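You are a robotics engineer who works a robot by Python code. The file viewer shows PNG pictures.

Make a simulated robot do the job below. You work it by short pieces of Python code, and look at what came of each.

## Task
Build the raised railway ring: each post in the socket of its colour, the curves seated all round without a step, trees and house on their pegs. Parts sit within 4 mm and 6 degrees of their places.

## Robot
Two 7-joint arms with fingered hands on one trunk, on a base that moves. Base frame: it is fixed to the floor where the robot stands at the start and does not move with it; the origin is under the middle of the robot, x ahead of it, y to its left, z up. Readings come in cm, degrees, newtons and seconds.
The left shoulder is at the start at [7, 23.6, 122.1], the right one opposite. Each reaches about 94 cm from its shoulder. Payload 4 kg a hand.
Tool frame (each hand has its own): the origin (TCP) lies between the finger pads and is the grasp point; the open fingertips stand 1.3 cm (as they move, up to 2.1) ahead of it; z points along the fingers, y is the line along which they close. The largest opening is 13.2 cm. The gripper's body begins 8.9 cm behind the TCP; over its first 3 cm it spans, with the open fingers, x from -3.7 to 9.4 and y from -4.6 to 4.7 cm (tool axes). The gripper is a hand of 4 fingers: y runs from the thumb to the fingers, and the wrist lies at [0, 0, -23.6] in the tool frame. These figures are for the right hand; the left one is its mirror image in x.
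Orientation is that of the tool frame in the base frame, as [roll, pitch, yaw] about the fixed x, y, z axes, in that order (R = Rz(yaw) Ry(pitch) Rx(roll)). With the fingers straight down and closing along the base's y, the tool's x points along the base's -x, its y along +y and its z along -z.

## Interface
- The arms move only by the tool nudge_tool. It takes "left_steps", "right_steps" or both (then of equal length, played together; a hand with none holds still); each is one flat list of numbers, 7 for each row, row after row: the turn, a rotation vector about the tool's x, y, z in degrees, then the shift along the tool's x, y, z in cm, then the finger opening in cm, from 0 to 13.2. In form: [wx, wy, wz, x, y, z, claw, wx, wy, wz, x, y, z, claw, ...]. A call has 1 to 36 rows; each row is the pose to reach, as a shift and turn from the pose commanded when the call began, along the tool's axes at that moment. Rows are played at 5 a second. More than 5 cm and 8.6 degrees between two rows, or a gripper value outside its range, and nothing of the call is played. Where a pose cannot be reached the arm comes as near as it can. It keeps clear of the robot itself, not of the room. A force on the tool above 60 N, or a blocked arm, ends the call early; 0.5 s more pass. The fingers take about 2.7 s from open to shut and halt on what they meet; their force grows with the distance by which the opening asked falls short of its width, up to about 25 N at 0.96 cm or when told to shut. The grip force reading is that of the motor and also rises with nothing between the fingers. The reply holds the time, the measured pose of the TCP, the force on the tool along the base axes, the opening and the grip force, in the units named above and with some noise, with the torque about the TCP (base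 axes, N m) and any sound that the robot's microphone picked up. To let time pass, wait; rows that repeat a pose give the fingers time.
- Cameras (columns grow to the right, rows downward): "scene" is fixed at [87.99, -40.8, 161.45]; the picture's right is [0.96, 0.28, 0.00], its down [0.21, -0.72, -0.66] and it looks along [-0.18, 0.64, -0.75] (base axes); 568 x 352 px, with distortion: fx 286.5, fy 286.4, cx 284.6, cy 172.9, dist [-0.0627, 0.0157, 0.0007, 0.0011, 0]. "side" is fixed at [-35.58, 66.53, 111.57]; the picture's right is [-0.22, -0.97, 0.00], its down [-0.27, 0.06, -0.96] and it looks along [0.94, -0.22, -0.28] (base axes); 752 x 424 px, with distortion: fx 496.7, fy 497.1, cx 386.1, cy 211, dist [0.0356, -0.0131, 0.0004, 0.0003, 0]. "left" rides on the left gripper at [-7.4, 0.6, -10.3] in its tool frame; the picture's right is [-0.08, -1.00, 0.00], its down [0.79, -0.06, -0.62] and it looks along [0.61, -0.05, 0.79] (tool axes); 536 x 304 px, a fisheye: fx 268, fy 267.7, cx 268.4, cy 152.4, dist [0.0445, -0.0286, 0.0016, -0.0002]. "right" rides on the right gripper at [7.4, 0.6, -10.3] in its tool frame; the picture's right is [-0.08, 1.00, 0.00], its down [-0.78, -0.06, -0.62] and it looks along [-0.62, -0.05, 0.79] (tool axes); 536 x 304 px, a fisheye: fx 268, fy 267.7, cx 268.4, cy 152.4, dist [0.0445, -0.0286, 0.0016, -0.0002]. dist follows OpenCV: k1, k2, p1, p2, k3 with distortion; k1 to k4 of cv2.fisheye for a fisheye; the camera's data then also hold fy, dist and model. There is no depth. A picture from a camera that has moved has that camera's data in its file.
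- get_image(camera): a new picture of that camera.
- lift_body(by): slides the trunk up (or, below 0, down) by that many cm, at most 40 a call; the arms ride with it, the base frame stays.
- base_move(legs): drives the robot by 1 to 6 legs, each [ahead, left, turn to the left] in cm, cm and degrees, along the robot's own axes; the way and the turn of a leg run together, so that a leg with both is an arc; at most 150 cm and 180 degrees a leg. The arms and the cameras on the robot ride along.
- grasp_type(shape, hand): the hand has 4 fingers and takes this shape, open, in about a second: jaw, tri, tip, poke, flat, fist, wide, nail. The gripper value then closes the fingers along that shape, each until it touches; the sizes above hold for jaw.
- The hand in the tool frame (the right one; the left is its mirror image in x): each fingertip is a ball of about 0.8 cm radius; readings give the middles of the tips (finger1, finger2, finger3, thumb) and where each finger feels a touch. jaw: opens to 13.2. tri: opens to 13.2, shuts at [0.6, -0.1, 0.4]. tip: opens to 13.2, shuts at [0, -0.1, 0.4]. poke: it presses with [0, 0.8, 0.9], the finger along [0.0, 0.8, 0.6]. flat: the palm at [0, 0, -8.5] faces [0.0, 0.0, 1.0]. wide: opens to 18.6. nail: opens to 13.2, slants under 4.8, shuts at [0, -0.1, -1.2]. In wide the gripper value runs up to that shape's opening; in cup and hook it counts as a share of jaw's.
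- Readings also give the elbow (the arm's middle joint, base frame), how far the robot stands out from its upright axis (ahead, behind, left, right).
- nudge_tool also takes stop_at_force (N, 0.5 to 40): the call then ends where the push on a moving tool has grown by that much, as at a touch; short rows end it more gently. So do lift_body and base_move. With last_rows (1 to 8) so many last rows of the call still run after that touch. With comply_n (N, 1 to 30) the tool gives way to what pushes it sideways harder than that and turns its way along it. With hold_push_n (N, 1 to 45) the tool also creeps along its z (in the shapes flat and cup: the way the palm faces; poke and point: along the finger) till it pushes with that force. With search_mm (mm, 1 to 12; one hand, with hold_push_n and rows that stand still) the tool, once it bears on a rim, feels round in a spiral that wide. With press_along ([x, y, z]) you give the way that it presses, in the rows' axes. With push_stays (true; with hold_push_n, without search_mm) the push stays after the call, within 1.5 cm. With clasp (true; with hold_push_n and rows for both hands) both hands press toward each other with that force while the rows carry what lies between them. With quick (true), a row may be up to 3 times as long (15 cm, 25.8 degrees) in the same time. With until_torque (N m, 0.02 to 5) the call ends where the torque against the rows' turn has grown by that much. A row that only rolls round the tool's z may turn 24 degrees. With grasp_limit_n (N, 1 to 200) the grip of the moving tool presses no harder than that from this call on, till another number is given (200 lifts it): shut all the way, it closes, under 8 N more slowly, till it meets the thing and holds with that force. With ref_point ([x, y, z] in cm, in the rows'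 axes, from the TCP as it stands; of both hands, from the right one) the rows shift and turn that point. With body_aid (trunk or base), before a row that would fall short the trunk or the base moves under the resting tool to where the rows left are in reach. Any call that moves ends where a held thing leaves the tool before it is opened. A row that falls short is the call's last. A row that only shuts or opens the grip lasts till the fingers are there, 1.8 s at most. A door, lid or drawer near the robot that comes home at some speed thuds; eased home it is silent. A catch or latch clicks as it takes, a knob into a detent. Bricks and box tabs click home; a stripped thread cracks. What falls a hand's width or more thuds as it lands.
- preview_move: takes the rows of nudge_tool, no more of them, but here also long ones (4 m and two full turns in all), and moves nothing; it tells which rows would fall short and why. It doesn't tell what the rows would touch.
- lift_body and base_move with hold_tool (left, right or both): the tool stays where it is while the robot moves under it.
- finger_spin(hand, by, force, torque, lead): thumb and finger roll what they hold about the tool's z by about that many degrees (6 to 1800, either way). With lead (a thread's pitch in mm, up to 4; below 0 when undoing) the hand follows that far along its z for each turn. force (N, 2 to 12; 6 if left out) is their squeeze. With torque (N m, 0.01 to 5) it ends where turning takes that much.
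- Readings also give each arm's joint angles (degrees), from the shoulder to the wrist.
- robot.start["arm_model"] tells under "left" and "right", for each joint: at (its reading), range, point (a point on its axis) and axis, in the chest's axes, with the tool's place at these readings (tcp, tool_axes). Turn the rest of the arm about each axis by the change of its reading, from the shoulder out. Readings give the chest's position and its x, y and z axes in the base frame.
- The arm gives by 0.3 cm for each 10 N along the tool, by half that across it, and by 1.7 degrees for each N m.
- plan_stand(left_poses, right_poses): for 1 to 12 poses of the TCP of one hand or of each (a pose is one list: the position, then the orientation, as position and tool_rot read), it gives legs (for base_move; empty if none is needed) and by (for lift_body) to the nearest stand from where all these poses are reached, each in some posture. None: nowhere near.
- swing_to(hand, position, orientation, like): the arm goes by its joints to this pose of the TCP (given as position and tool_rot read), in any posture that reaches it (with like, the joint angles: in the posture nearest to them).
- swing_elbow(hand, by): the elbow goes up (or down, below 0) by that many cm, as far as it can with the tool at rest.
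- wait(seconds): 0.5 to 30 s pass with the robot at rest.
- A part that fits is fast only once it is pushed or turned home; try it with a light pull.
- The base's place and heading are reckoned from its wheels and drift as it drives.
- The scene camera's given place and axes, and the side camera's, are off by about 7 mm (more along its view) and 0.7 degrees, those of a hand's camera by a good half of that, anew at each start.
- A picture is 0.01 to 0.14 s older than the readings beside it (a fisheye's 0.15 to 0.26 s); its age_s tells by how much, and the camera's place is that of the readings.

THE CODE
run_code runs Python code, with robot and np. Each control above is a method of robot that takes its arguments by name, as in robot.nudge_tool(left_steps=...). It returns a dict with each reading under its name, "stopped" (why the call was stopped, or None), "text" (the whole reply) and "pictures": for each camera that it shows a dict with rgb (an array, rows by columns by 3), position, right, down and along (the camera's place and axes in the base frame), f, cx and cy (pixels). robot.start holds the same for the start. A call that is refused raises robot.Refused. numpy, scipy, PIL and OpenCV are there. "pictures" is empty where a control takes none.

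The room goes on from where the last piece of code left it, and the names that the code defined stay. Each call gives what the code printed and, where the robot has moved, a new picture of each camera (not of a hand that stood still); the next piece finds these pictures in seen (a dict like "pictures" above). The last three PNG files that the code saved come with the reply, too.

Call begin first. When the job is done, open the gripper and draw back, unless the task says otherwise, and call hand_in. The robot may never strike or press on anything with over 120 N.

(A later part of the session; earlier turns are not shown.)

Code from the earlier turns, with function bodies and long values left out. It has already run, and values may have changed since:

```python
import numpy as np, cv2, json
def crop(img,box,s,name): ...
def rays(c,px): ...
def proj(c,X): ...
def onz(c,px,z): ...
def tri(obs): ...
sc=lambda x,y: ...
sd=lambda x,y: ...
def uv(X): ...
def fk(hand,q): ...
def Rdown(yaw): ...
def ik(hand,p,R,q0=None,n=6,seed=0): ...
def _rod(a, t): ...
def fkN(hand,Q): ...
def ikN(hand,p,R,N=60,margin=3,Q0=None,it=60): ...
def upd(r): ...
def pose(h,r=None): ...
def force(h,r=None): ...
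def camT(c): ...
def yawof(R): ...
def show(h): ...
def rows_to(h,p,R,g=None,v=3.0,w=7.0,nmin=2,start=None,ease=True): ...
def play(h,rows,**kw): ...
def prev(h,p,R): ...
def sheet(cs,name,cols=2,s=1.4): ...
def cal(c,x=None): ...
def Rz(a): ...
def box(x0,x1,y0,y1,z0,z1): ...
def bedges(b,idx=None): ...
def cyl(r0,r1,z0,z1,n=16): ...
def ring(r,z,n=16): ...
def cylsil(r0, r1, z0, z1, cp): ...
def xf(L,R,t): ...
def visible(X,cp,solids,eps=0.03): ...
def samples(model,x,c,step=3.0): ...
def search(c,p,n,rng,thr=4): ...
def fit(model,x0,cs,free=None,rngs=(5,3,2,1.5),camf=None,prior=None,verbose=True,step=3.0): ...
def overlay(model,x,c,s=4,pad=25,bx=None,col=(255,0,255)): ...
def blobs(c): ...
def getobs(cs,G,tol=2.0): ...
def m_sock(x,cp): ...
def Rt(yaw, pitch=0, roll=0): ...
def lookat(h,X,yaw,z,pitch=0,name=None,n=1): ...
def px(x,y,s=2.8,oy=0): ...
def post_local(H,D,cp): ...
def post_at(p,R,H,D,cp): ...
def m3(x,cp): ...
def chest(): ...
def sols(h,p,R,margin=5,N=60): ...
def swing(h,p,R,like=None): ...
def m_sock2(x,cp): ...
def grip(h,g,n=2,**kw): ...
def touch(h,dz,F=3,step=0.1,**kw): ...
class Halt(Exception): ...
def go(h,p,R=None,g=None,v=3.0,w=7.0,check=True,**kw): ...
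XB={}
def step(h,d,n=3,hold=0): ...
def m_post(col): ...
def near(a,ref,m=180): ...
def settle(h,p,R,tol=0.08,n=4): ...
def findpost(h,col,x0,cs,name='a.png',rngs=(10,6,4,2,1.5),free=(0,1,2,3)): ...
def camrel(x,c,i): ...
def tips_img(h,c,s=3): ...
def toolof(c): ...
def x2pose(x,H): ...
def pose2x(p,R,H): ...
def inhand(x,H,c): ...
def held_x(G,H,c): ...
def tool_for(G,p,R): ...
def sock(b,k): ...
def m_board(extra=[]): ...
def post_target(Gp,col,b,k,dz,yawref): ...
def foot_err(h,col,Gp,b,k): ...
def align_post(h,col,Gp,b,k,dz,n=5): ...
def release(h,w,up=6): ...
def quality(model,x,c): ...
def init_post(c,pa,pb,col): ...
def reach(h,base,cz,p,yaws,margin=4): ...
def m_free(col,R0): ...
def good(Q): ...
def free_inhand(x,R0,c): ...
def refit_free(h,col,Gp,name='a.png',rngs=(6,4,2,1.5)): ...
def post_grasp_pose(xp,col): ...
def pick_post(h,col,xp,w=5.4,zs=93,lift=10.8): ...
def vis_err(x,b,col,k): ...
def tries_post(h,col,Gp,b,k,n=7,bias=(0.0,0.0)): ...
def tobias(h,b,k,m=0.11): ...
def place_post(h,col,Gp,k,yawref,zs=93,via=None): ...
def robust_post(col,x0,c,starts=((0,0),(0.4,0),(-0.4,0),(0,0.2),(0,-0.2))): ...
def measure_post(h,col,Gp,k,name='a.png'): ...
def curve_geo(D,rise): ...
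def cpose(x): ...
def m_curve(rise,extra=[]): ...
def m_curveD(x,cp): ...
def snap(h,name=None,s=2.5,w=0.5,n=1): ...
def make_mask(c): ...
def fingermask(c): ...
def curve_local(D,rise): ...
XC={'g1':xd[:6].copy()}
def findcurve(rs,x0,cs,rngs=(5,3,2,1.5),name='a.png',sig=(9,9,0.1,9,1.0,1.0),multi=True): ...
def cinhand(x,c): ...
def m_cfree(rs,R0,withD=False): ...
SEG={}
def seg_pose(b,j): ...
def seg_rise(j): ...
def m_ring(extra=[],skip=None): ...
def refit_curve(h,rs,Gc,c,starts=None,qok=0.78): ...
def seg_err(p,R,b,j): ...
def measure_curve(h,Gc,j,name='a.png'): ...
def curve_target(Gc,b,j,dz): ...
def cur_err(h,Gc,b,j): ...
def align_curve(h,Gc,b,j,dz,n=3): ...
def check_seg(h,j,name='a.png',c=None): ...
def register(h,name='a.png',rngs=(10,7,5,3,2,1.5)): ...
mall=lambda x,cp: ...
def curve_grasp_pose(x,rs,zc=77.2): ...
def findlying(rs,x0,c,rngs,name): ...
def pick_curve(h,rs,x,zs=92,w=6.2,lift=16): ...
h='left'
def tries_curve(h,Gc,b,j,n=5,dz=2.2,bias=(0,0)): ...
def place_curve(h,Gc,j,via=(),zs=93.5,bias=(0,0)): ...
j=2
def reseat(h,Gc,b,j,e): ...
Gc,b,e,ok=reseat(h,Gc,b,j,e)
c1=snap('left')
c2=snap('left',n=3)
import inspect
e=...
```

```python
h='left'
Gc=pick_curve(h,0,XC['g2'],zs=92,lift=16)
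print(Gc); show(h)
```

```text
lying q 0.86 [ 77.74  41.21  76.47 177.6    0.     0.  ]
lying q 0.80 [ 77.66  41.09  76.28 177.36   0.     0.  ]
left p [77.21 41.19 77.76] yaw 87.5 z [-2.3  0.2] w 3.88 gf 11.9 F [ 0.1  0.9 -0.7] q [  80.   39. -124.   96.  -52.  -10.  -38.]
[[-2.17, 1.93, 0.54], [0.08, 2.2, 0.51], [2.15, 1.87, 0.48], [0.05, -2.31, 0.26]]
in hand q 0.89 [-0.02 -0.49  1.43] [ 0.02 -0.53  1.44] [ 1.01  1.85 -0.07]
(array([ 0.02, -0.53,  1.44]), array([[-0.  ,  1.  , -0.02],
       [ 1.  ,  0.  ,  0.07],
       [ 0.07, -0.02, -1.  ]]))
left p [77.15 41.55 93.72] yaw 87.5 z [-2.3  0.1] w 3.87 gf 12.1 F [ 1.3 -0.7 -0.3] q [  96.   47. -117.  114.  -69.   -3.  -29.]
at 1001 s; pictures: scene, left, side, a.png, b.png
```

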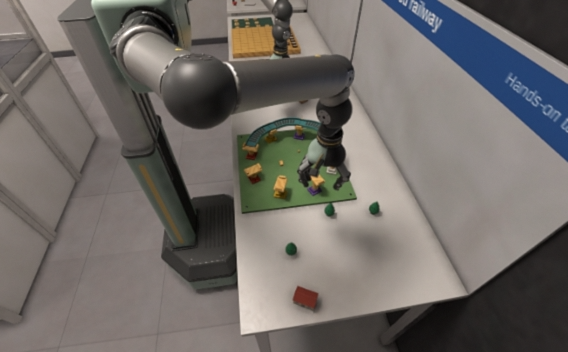

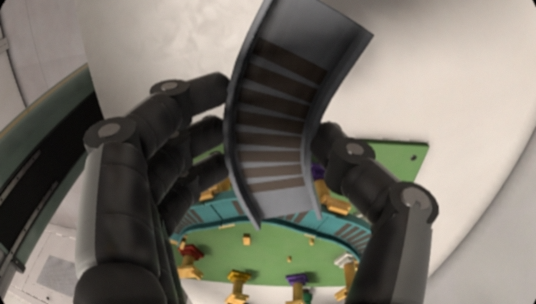

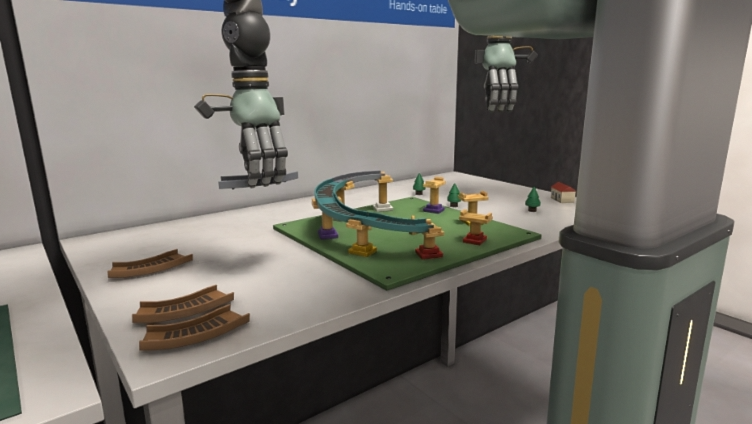

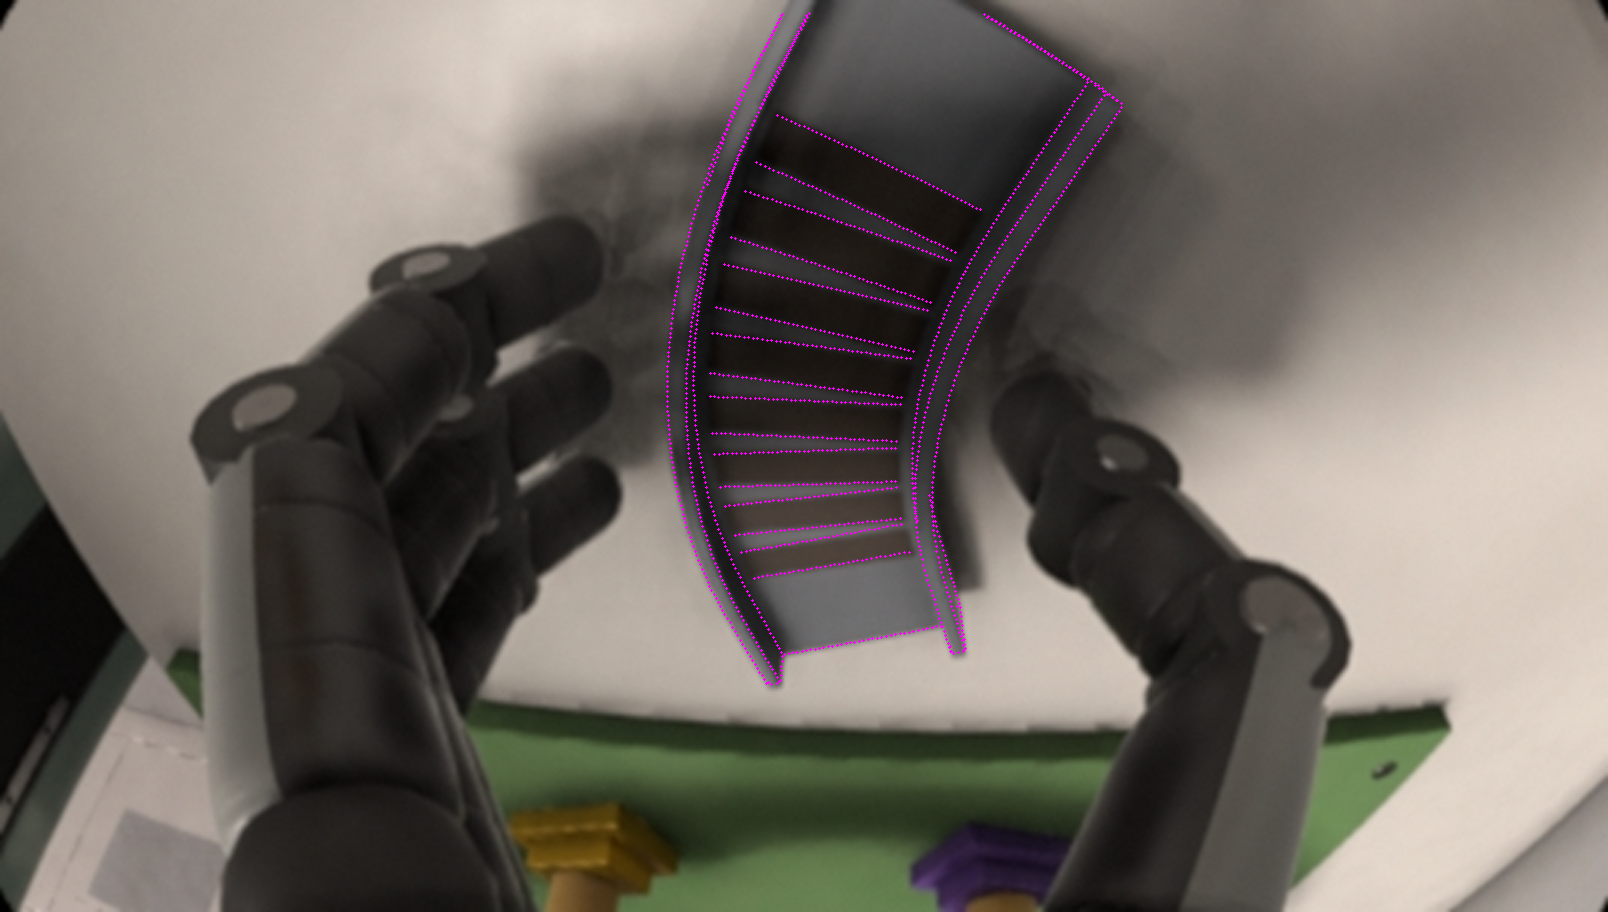

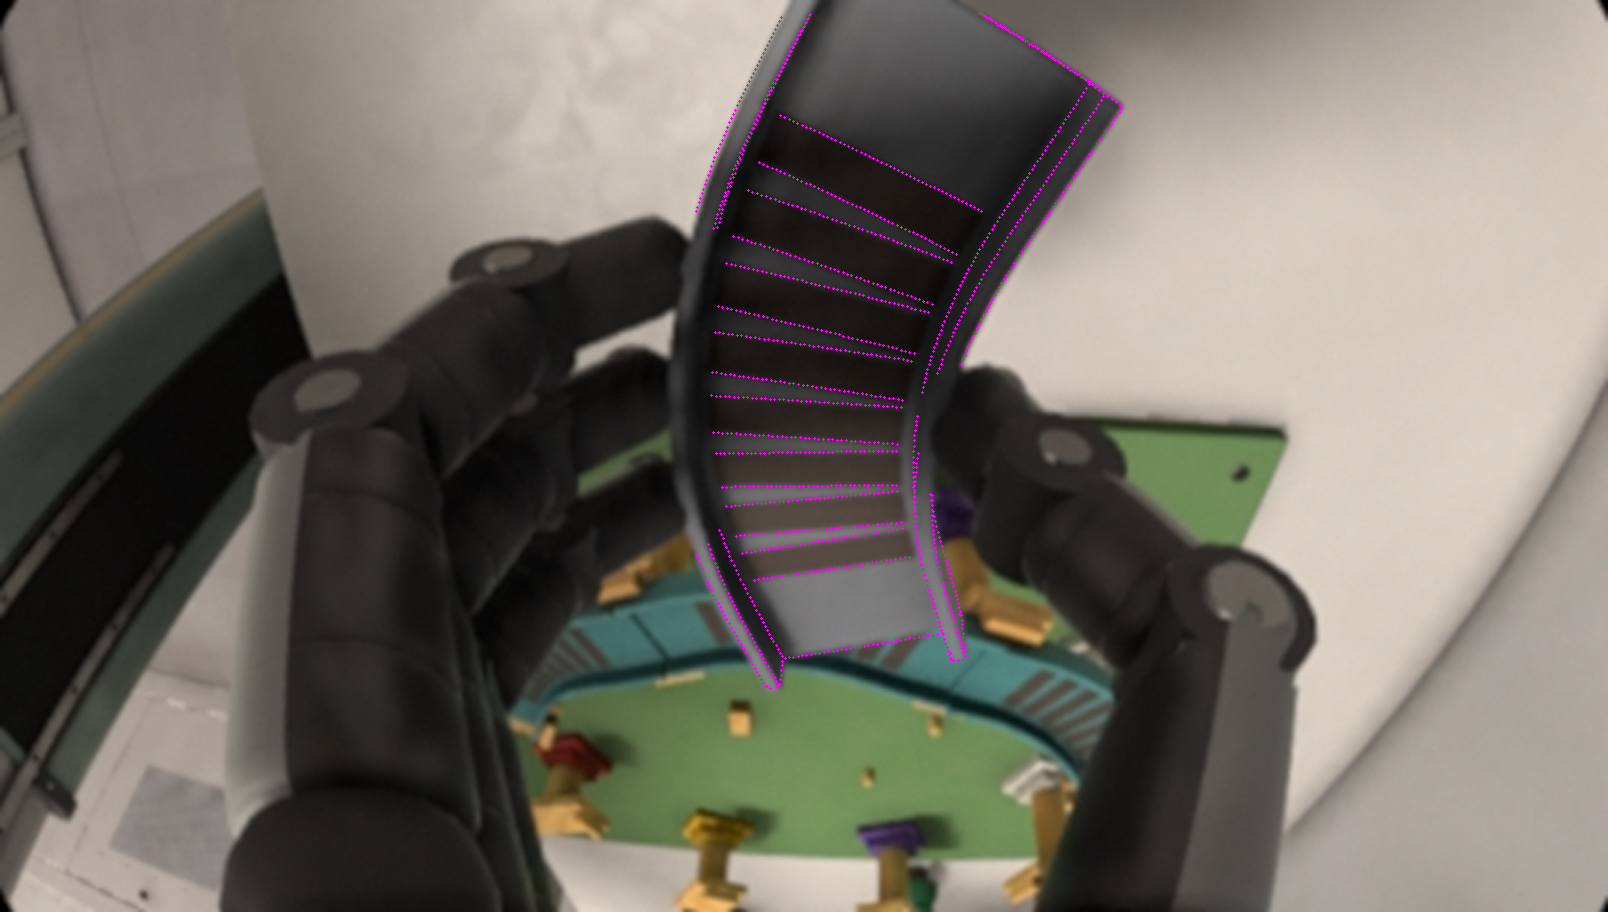

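```python
Gc,b,e,ok=place_curve(h,Gc,3,via=[([68,25,94],90)],zs=93.5,bias=(0,-0.04))
print(e,ok); show(h)
```

```text
q 0.89 slip [-0.02 -0.   -0.03] [-0.7 -0.2  0. ] | board (427, 0.81) [-0.05 -0.04  0.12  0.17] | err [-0.28 -0.16  2.7 ] rot [-0.5 -0.4 -0.5]
aligned [-0.08  0.07  1.96] [-0.13 -0.07 -0.04]
q 0.89 slip [ 0.   -0.    0.01] [ 0.  0. -0.] | board (431, 0.78) [-0.12 -0.05 -0.1   0.05] | err [-0.07 -0.01  2.07] rot [-0.  0.  0.]
aligned [-0.07  0.06  1.76] [0.49 0.45 0.07]
STOPPED: stopped in row 26 (left hand): the force on the tool changed by as much as was asked; the commanded pose now lies on the row's line, as far along as the tool got
q 0.88 slip [ 0.02 -0.01  0.  ] [-0.2  0.7 -0. ] | board (555, 0.78) [ 0.01 -0.05 -0.06  0.38] | err [ 0.02 -0.1  -0.06] rot [ 0.4  1.4 -0.3]
SEATED [-0.1  0.3  2.2] [0.0, -0.02, -0.02]
left p [60.15  8.04 84.01] yaw 90.9 z [-3.4 -0.2] w 3.86 gf 11.9 F [-0.1  0.3  2.2] q [  81.  -10. -119.  104.  -64.  -12.   23.]
[ 0.02 -0.1  -0.06] True
left p [60.15  8.04 84.01] yaw 90.9 z [-3.4 -0.2] w 3.86 gf 11.9 F [-0.1  0.3  2.2] q [  81.  -10. -119.  104.  -64.  -12.   23.]
at 1017 s; pictures: scene, left, side, a.png, b.png
```

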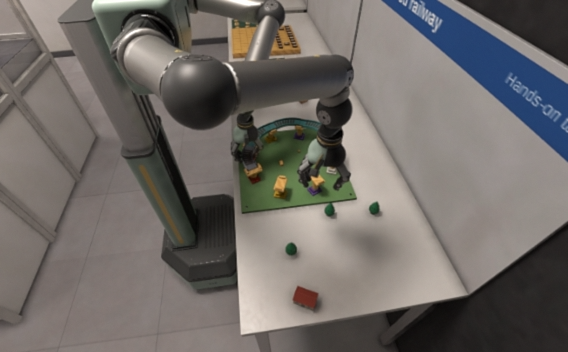

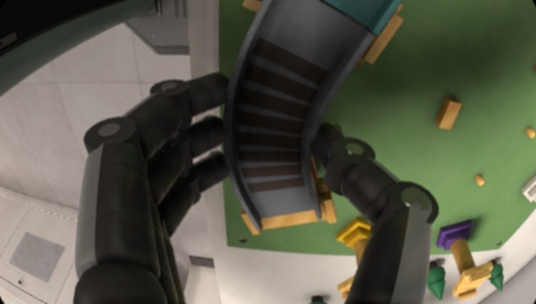

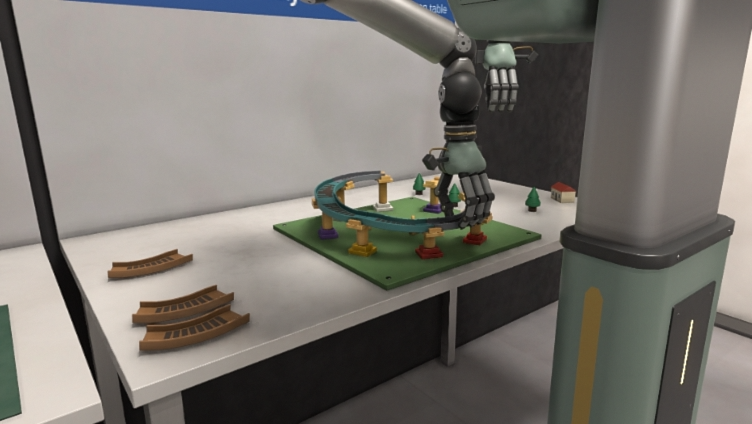

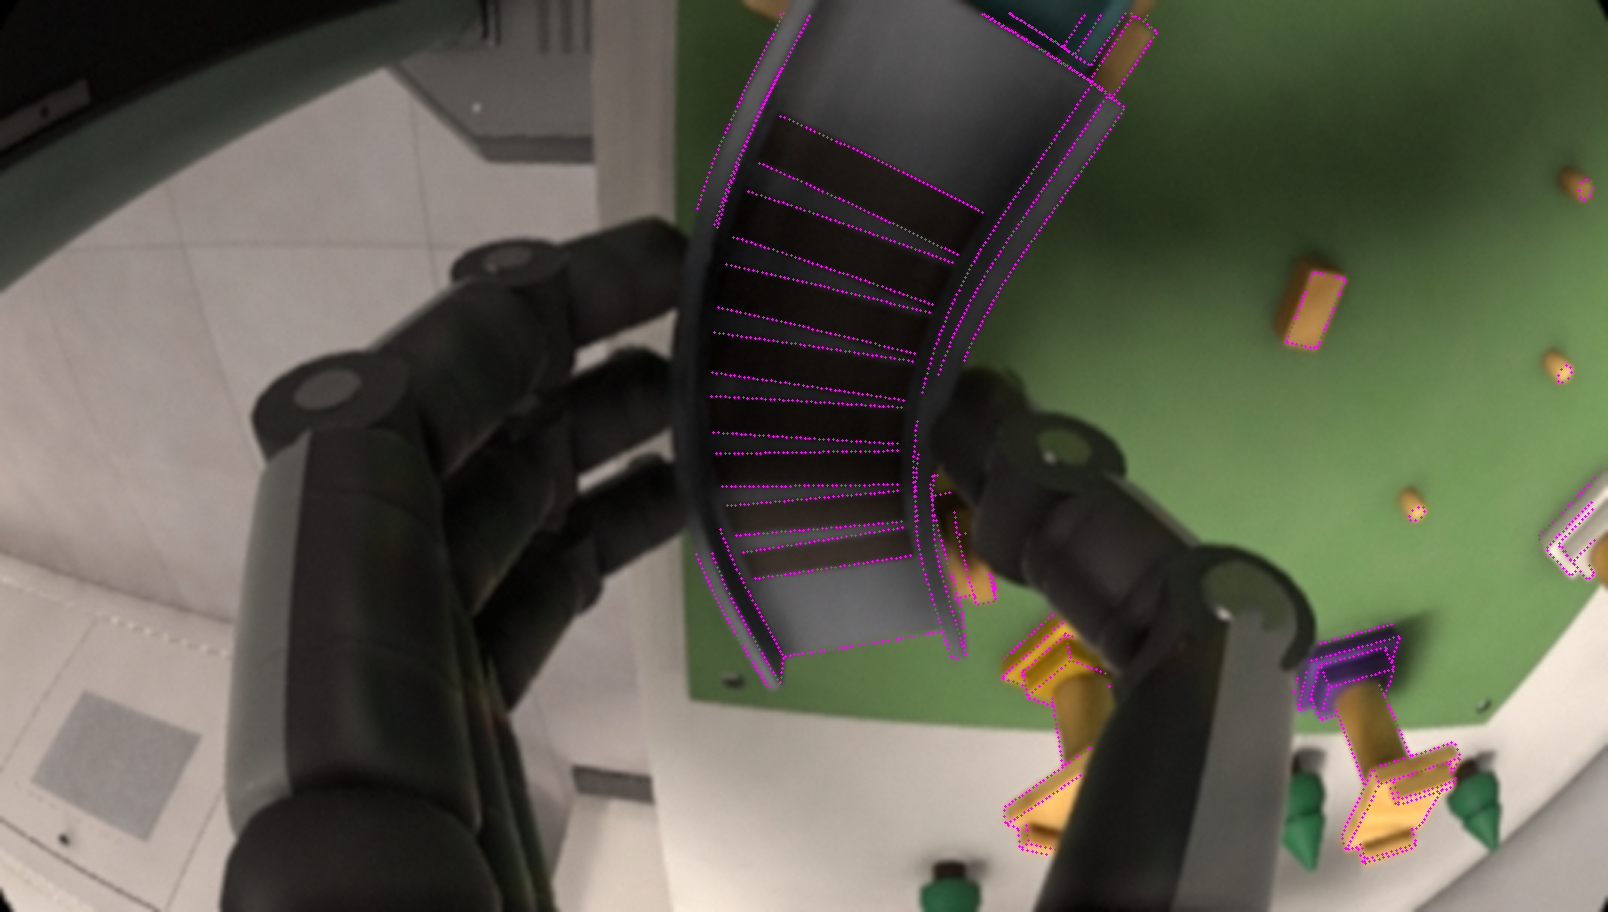

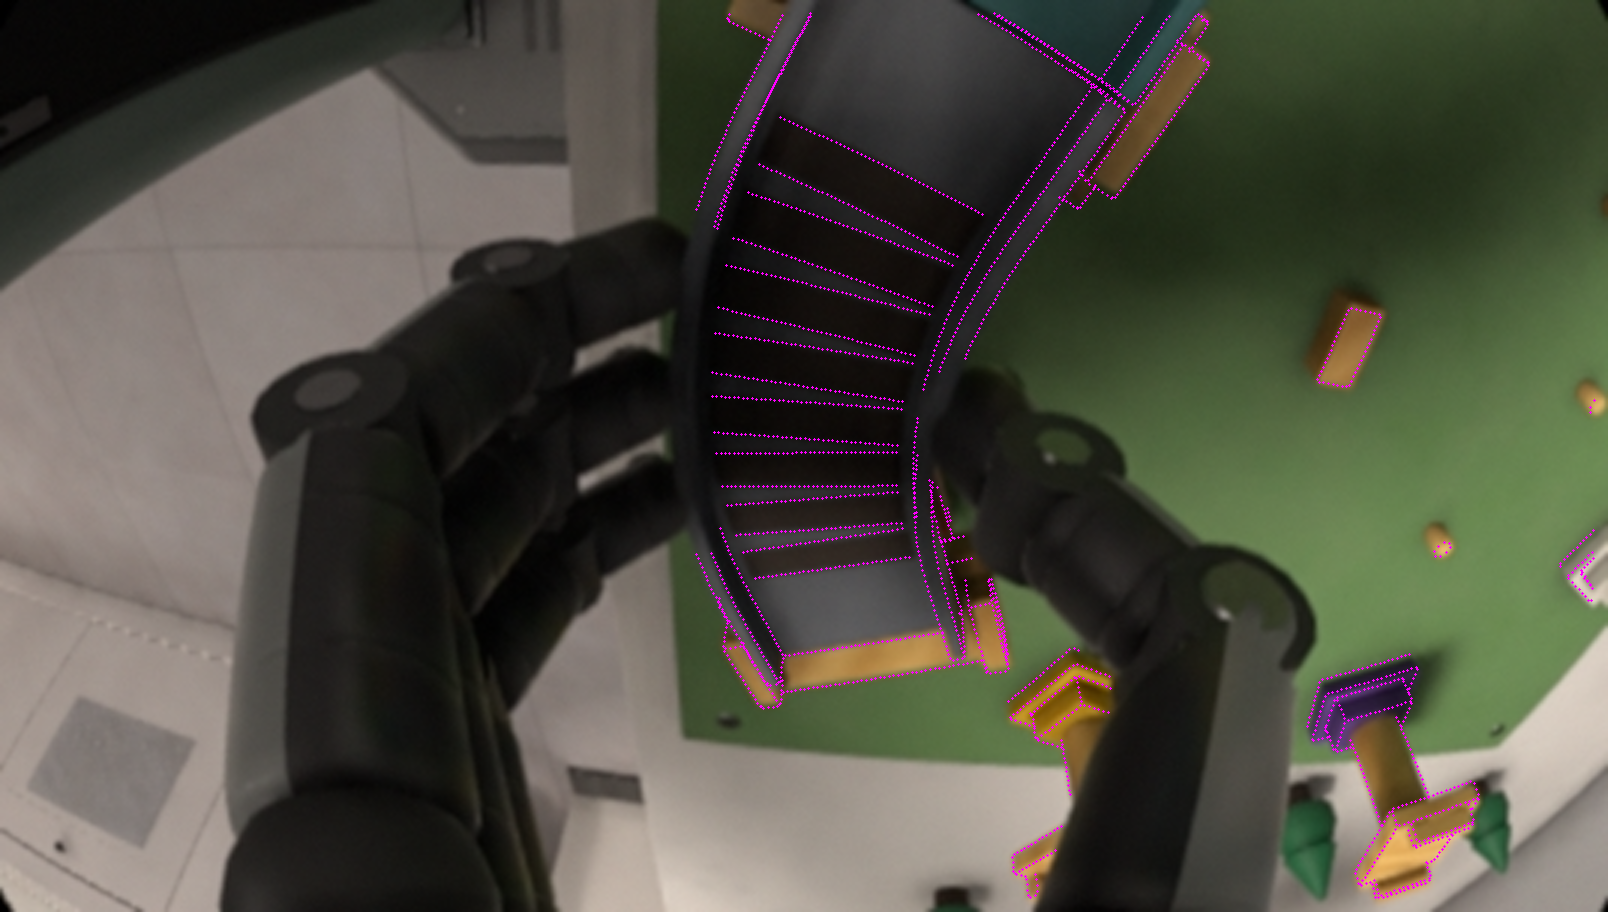

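```python
release(h,6.2,5); check_seg(h,3,'a.png'); go(h,pose(h)[0]+[0,0,5]); show(h)
```

```text
seg 3 (597, 0.88) err [ 0.04 -0.01 -0.08] rot [ 0.4  1.7 -0.1] board [-0.14  0.03 -0.04  0.14]
left p [60.04  8.16 94.03] yaw 91.0 z [-3.5 -0.3] w 6.1 gf 0.0 F [ 0.3 -0.7 -0.3] q [  90.   -8. -107.  115.  -72.   -4.   31.]
at 1023 s; pictures: scene, left, side, a.png
```

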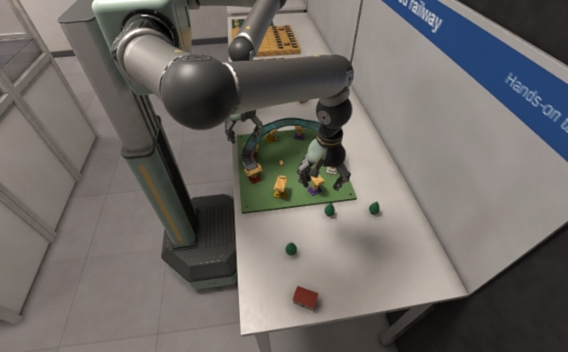

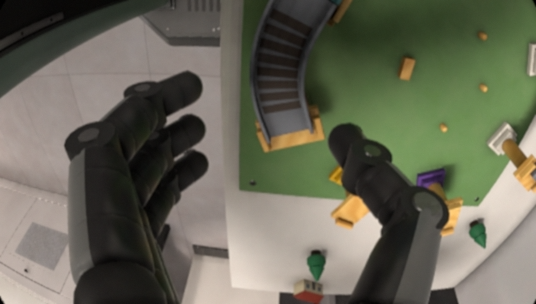

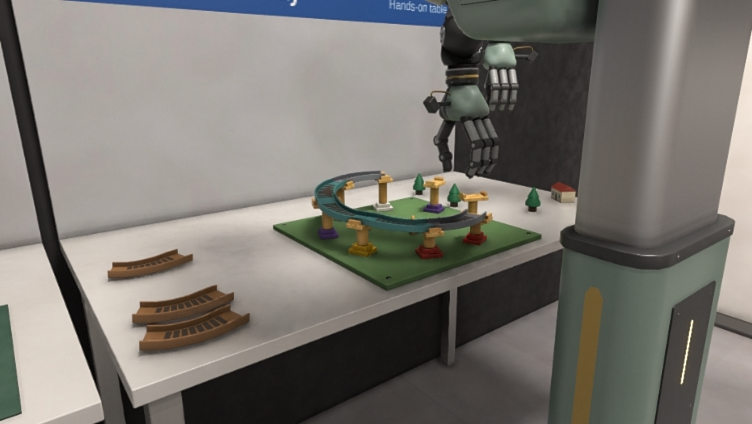

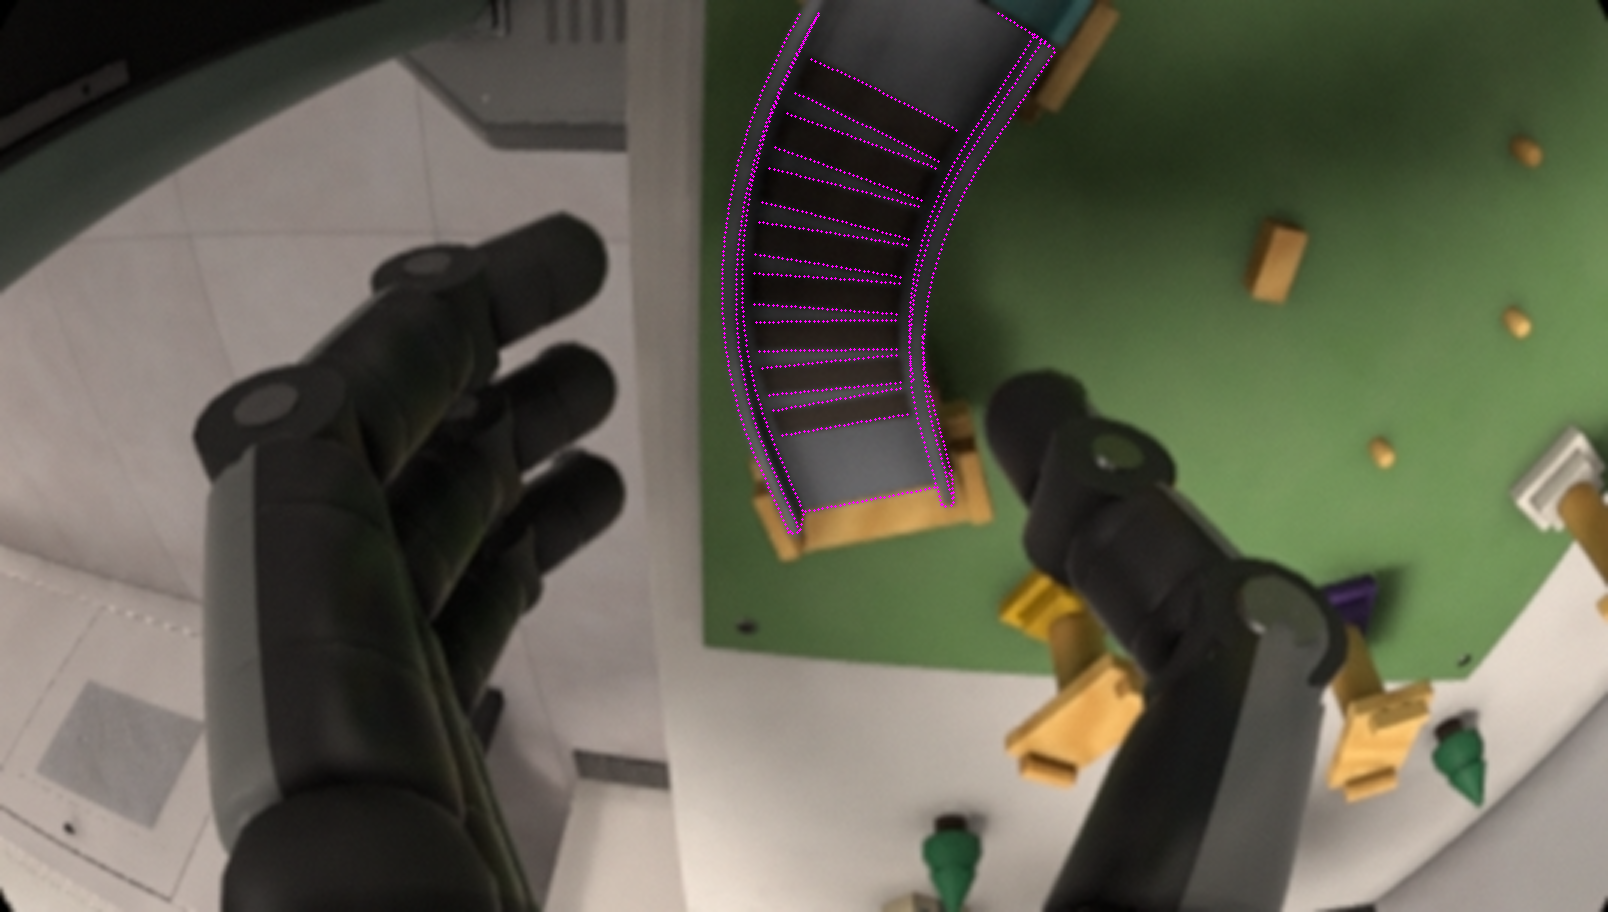

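```python
go(h,[62,35,95],90); 
Gc=pick_curve(h,1,XC['b1'],zs=92,w=5.9,lift=17)
print(Gc); show(h)
```

```text
left p [62.09 34.97 95.04] yaw 90.0 z [-0.3  0.1] w 6.09 gf 0.0 F [-0.2 -0.4  0.1] q [  89.   44. -110.  144.  -78.  -17.    7.]
Traceback (most recent call last):
  File "code79", line 2, in <module>
    Gc=pick_curve(h,1,XC['b1'],zs=92,w=5.9,lift=17)
  File "code70", line 20, in pick_curve
    go(h,[p[0],p[1],zs],R,g=8);go(h,p+[0,0,6],R,g=w)
    ~~^^^^^^^^^^^^^^^^^^^^^^^^
  File "code23", line 12, in go
    if not t.startswith('every'): show(h);raise Halt(t[:500])
                                          ^^^^^^^^^^^^^^^^^^^
Halt: left hand would fall short: row 2, 3 (row 2: joint 4, 5 at its end (1 is at the shoulder); short by 1.0 cm and 0.0 degrees; another posture of the arm reaches the last pose; with body_aid the robot looks for a place from which the rows are in reach)
left fingertips at the last pose, as now bent (base frame): [[25.1, 79.4, 91.4], [26.0, 77.2, 91.4], [26.9, 75.1, 91.4], [33.3, 80.2, 91.6]]
at 1026 s; pictures: scene, left, side
```

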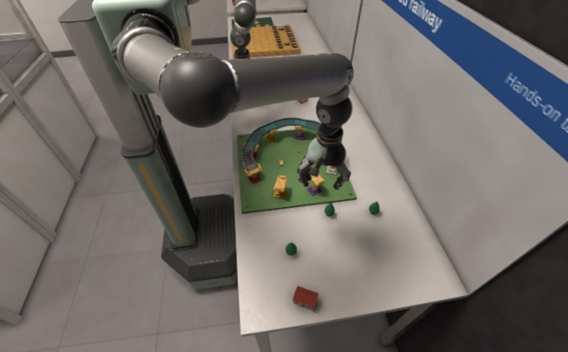

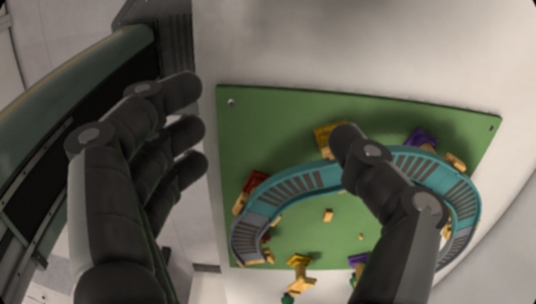

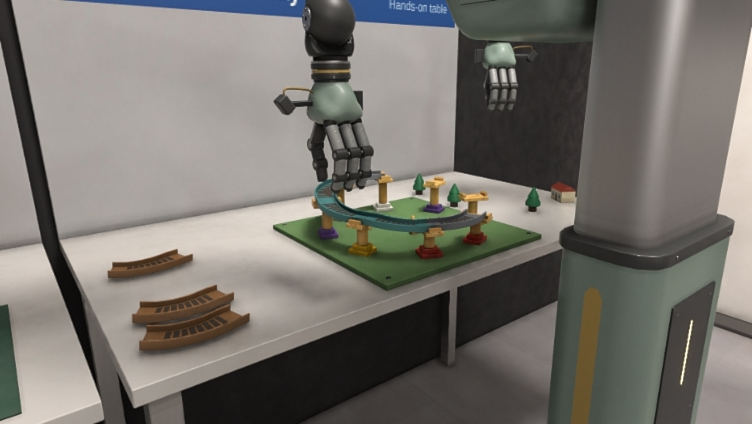

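```python
go(h,[68,44,93],88); go(h,[66,56,88],88); show(h)
Gc=pick_curve(h,1,XC['b1'],zs=86.5,w=5.9,lift=9)
print(Gc); show(h)
```

```text
left p [66.14 56.24 88.  ] yaw 88.1 z [ 0.1 -0.1] w 6.09 gf 0.0 F [-0.6  0.5 -0.1] q [  92.   80. -123.  122.  -63.  -16.  -55.]
lying q 0.91 [ 60.58  59.14  76.46 177.67  -6.     2.8 ]
lying q 0.86 [ 60.44  59.13  76.29 177.57  -6.     2.8 ]
left p [59.72 59.01 77.69] yaw 87.6 z [ 0.6 -0. ] w 3.92 gf 12.3 F [-0.5 -0.1  0.4] q [  71.   81. -124.  115.  -39.  -23.  -70.]
[[-2.22, 1.93, 0.41], [-0.05, 2.23, 0.52], [2.29, 1.99, 0.57], [0.11, -2.17, 0.4]]
in hand q 0.9 [-0.08 -0.75  1.34] [-0.13 -0.49  1.29] [ 0.65  1.85 -1.1 ]
(array([-0.13, -0.49,  1.29]), array([[-0.03,  1.  ,  0.09],
       [ 1.  ,  0.02,  0.07],
       [ 0.07,  0.09, -0.99]]))
left p [59.65 58.82 86.56] yaw 87.6 z [ 0.6 -0. ] w 3.87 gf 12.1 F [ 0.1 -0.4 -0.2] q [  78.   92. -115.  127.  -58.  -21.  -65.]
at 1044 s; pictures: scene, left, side, a.png, b.png
```

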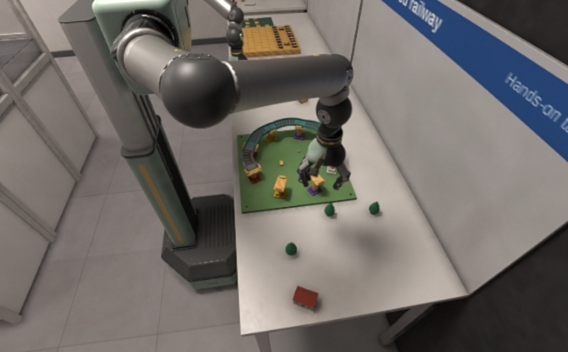

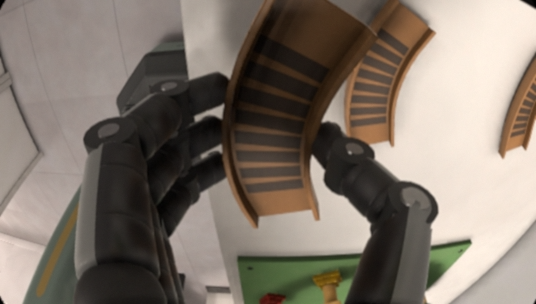

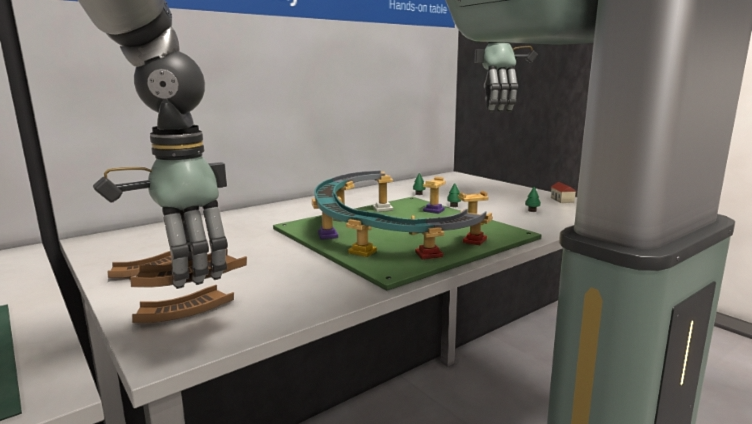

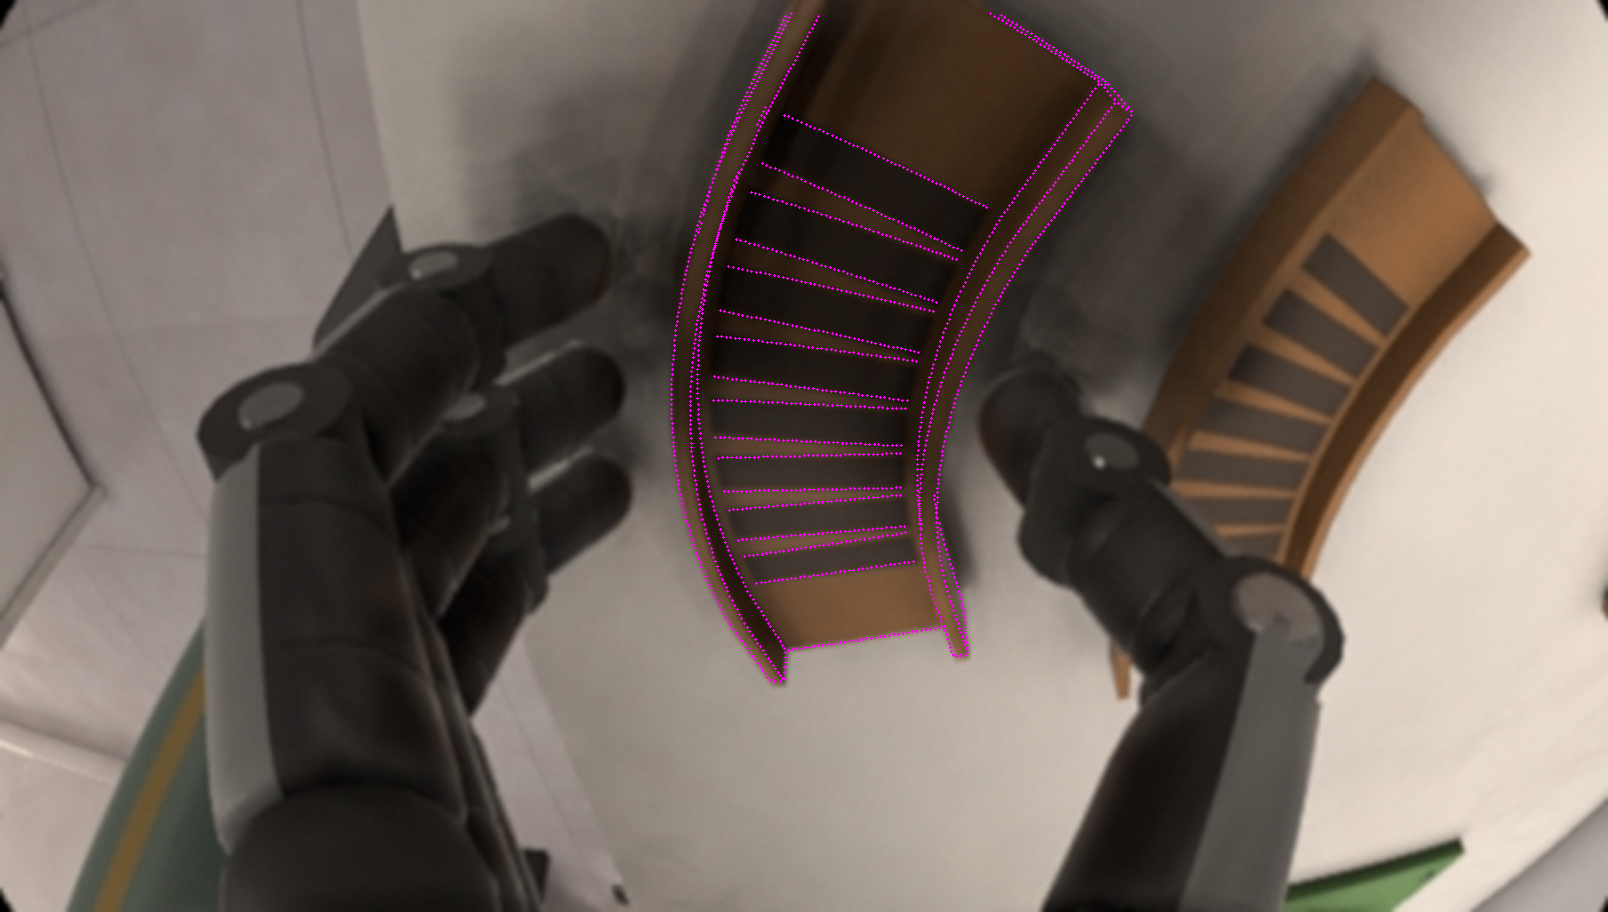

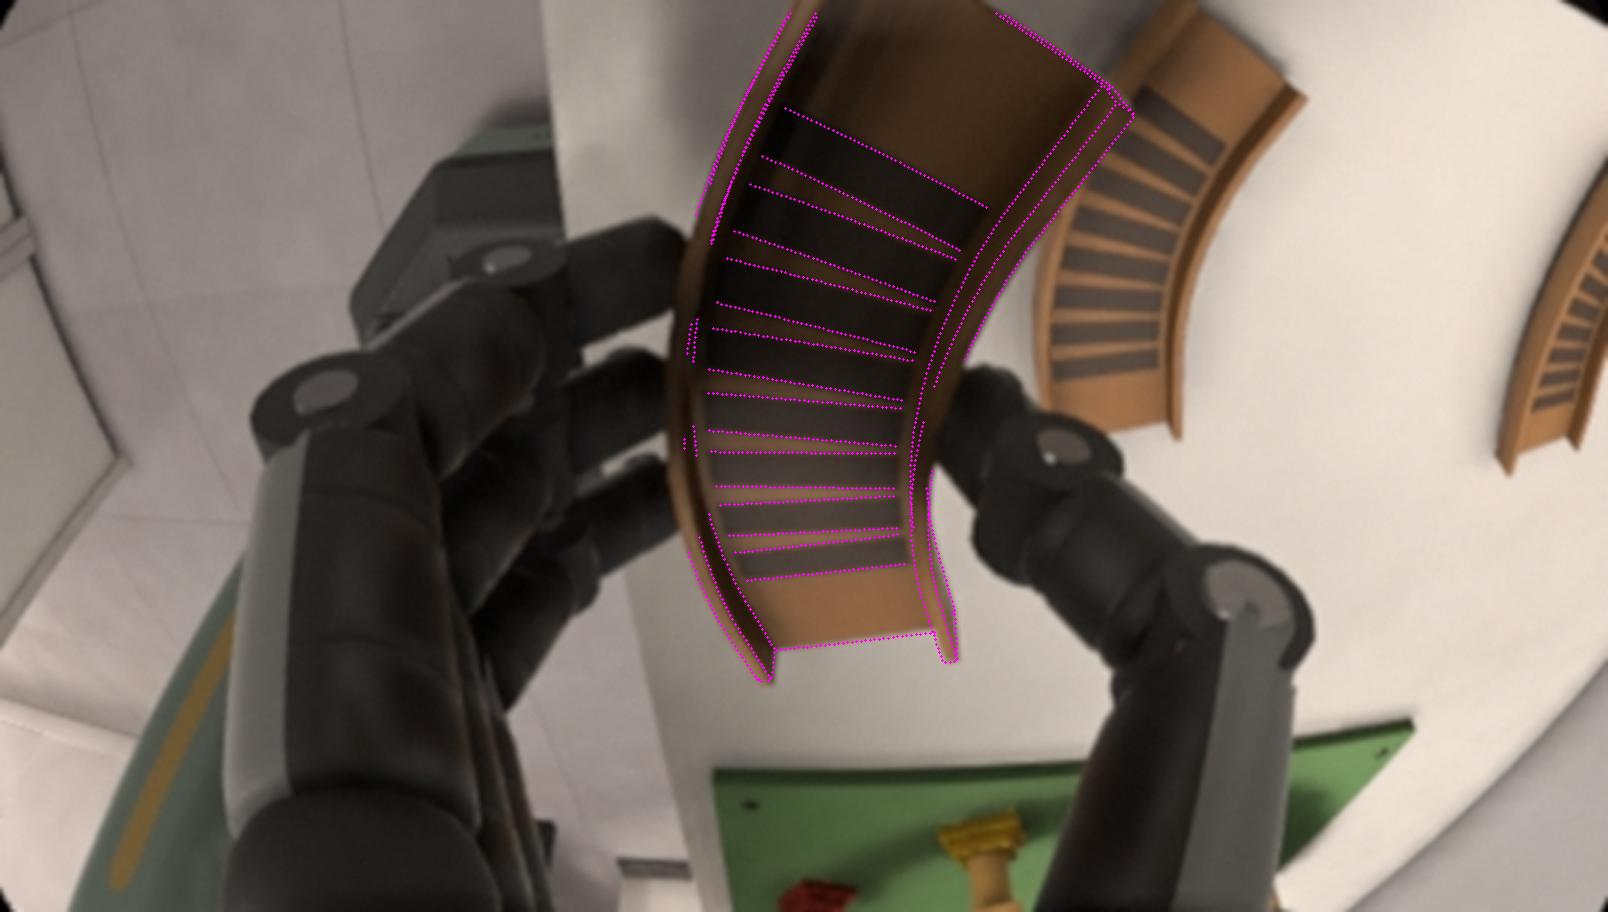

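```python
go(h,[65,50,88],88); show(h)
go(h,[72,36,94.5],90); show(h)
go(h,[72,26,95],100); show(h)
r=robot.base_move(legs=[[0,-14,0]]); upd(r); print(r['text'][:900]); show(h); show('right')
```

```text
left p [65.01 49.99 88.03] yaw 88.1 z [-0.2 -0.4] w 3.87 gf 12.4 F [-0.3 -0.4 -0.9] q [  79.   74. -110.  128.  -66.  -21.  -43.]
left p [71.84 35.95 94.28] yaw 89.4 z [ 0.2 -0.1] w 3.86 gf 11.5 F [0.  0.3 0. ] q [  95.   44. -114.  127.  -71.  -10.  -11.]
left p [72.31 26.09 94.99] yaw 100.3 z [-0.3  0.5] w 3.86 gf 12.1 F [-0.4 -0.2 -0.1] q [  95.   25. -112.  121.  -71.   -6.   13.]
time: 1051.6
left_position: [60.72, 41.53, 95.17]
left_tool_rot: [179.8, 0.5, -54.9]
left_force: [-0.1, 0.1, 0.4]
left_moment: [0.01, 0.05, -0.01]
left_width: 3.87
left_grip_force: 12.0
left_shape: jaw
left_fingertips: [[-2.33, 2.56, 0.54], [-0.05, 2.8, 0.54], [2.26, 2.63, 0.56], [-0.02, -2.92, 0.3]]
left_touch: [[-2.17, 1.88, 0.49], [0.07, 2.24, 0.52], [2.32, 1.96, 0.52], [0.02, -2.14, 0.36]]
left_joint angles: [95.1, 25.0, -112.2, 121.0, -70.7, -6.0, 13.0]
left_elbow: [49.09, 65.35, 136.3]
right_position: [89.84, -0.71, 102.64]
right_tool_rot: [179.5, 0.4, -95.1]
right_force: [-0.1, -0.4, -0.6]
right_moment: [0.0, 0.02, -0.01]
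right_width: 6.09
right_grip_force: 0.0
right_shape: jaw
right_fingertips: [[2.3, 3.84, 0.47], [0.0, 3.95, 0.54], [-2.37, 3.9, 0.53], [0.0, -4.06, 0.26]]
right_joint angles: [121.6, 65.7, -131.8, 108.0, -74.0, 8.4, -19.9]
right_elbow: [73.32, -22.95, 141.69]
trun
left p [72.54 12.23 95.17] yaw 100.3 z [-0.3  0.5] w 3.87 gf 12.0 F [-0.   0.1  0.4] q [  95.   25. -112.  121.  -71.   -6.   13.]
right p [ 81.26 -38.33 102.64] yaw 60.1 z [-0.2  0.6] w 6.09 gf 0.0 F [-0.3 -0.3 -0.6] q [ 122.   66. -132.  108.  -74.    8.  -20.]
at 1052 s; pictures: scene, right, left, side
```

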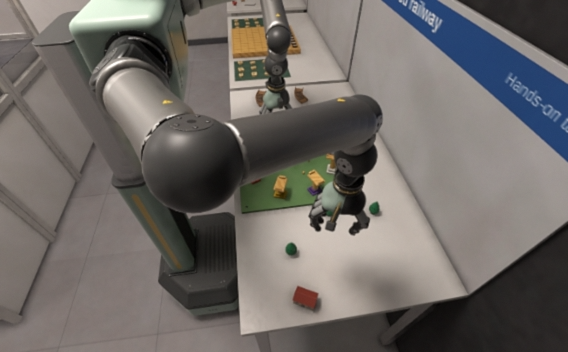

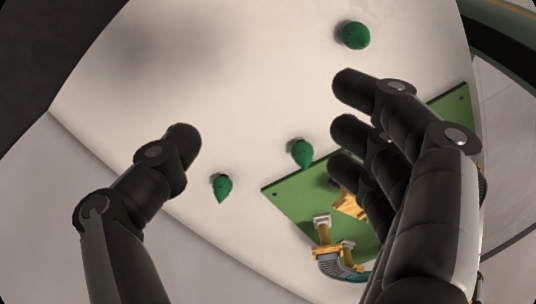

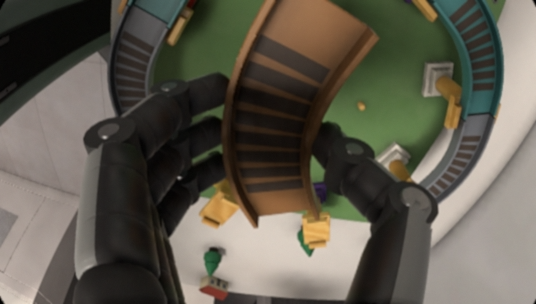

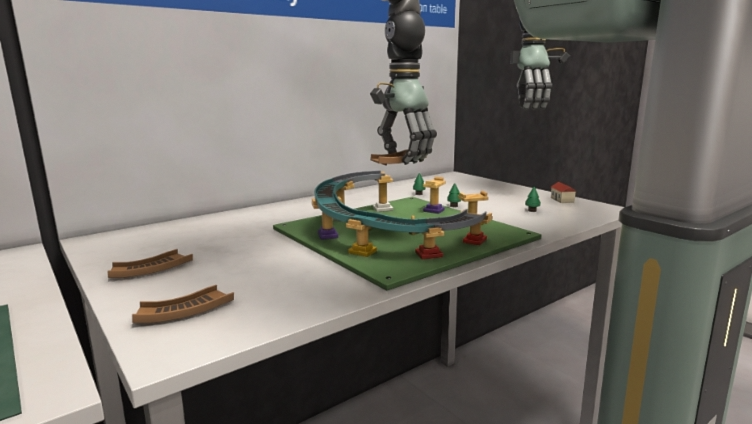

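```python
Gc,b,e,ok=place_curve(h,Gc,4,via=[([68,3,94],125)],zs=93.5,bias=(0,-0.04))
print(e,ok); show(h)
```

```text
q 0.87 slip [-0.03 -0.01 -0.05] [-0.5 -0.3  0. ] | board (575, 0.79) [-0.26 -0.26  0.01 -0.02] | err [-0.39 -0.07  2.72] rot [-0.5 -0.6 -0. ]
aligned [ 0.02 -0.04  1.91] [-0.05  0.03  0.03]
q 0.87 slip [-0.01 -0.   -0.01] [-0. -0.  0.] | board (555, 0.74) [-0.34 -0.17  0.06  0.23] | err [ 0.04 -0.05  1.85] rot [ 0.1  0.2 -0.2]
aligned [-0.03  0.13  1.73] [-0.    0.03 -0.2 ]
STOPPED: stopped in row 26 (left hand): the force on the tool changed by as much as was asked; the commanded pose now lies on the row's line, as far along as the tool got
q 0.88 slip [ 0.02 -0.   -0.01] [ 0.1  0.7 -0.2] | board (662, 0.61) [-0.19 -0.13  0.16 -0.41] | err [ 0.23  0.17 -0.17] rot [0.1 0.9 0.6]
SEATED [ 0.5 -0.3  1.2] [0.05, -0.02, -0.07]
left p [65.32 -4.45 84.39] yaw 137.1 z [ 2.  -6.6] w 3.87 gf 11.6 F [ 0.5 -0.3  1.2] q [  78.   -0. -117.  107.  -61.  -22.   60.]
[ 0.23  0.17 -0.17] True
left p [65.32 -4.45 84.39] yaw 137.1 z [ 2.  -6.6] w 3.87 gf 11.6 F [ 0.5 -0.3  1.2] q [  78.   -0. -117.  107.  -61.  -22.   60.]
at 1066 s; pictures: scene, left, side, a.png, b.png
```

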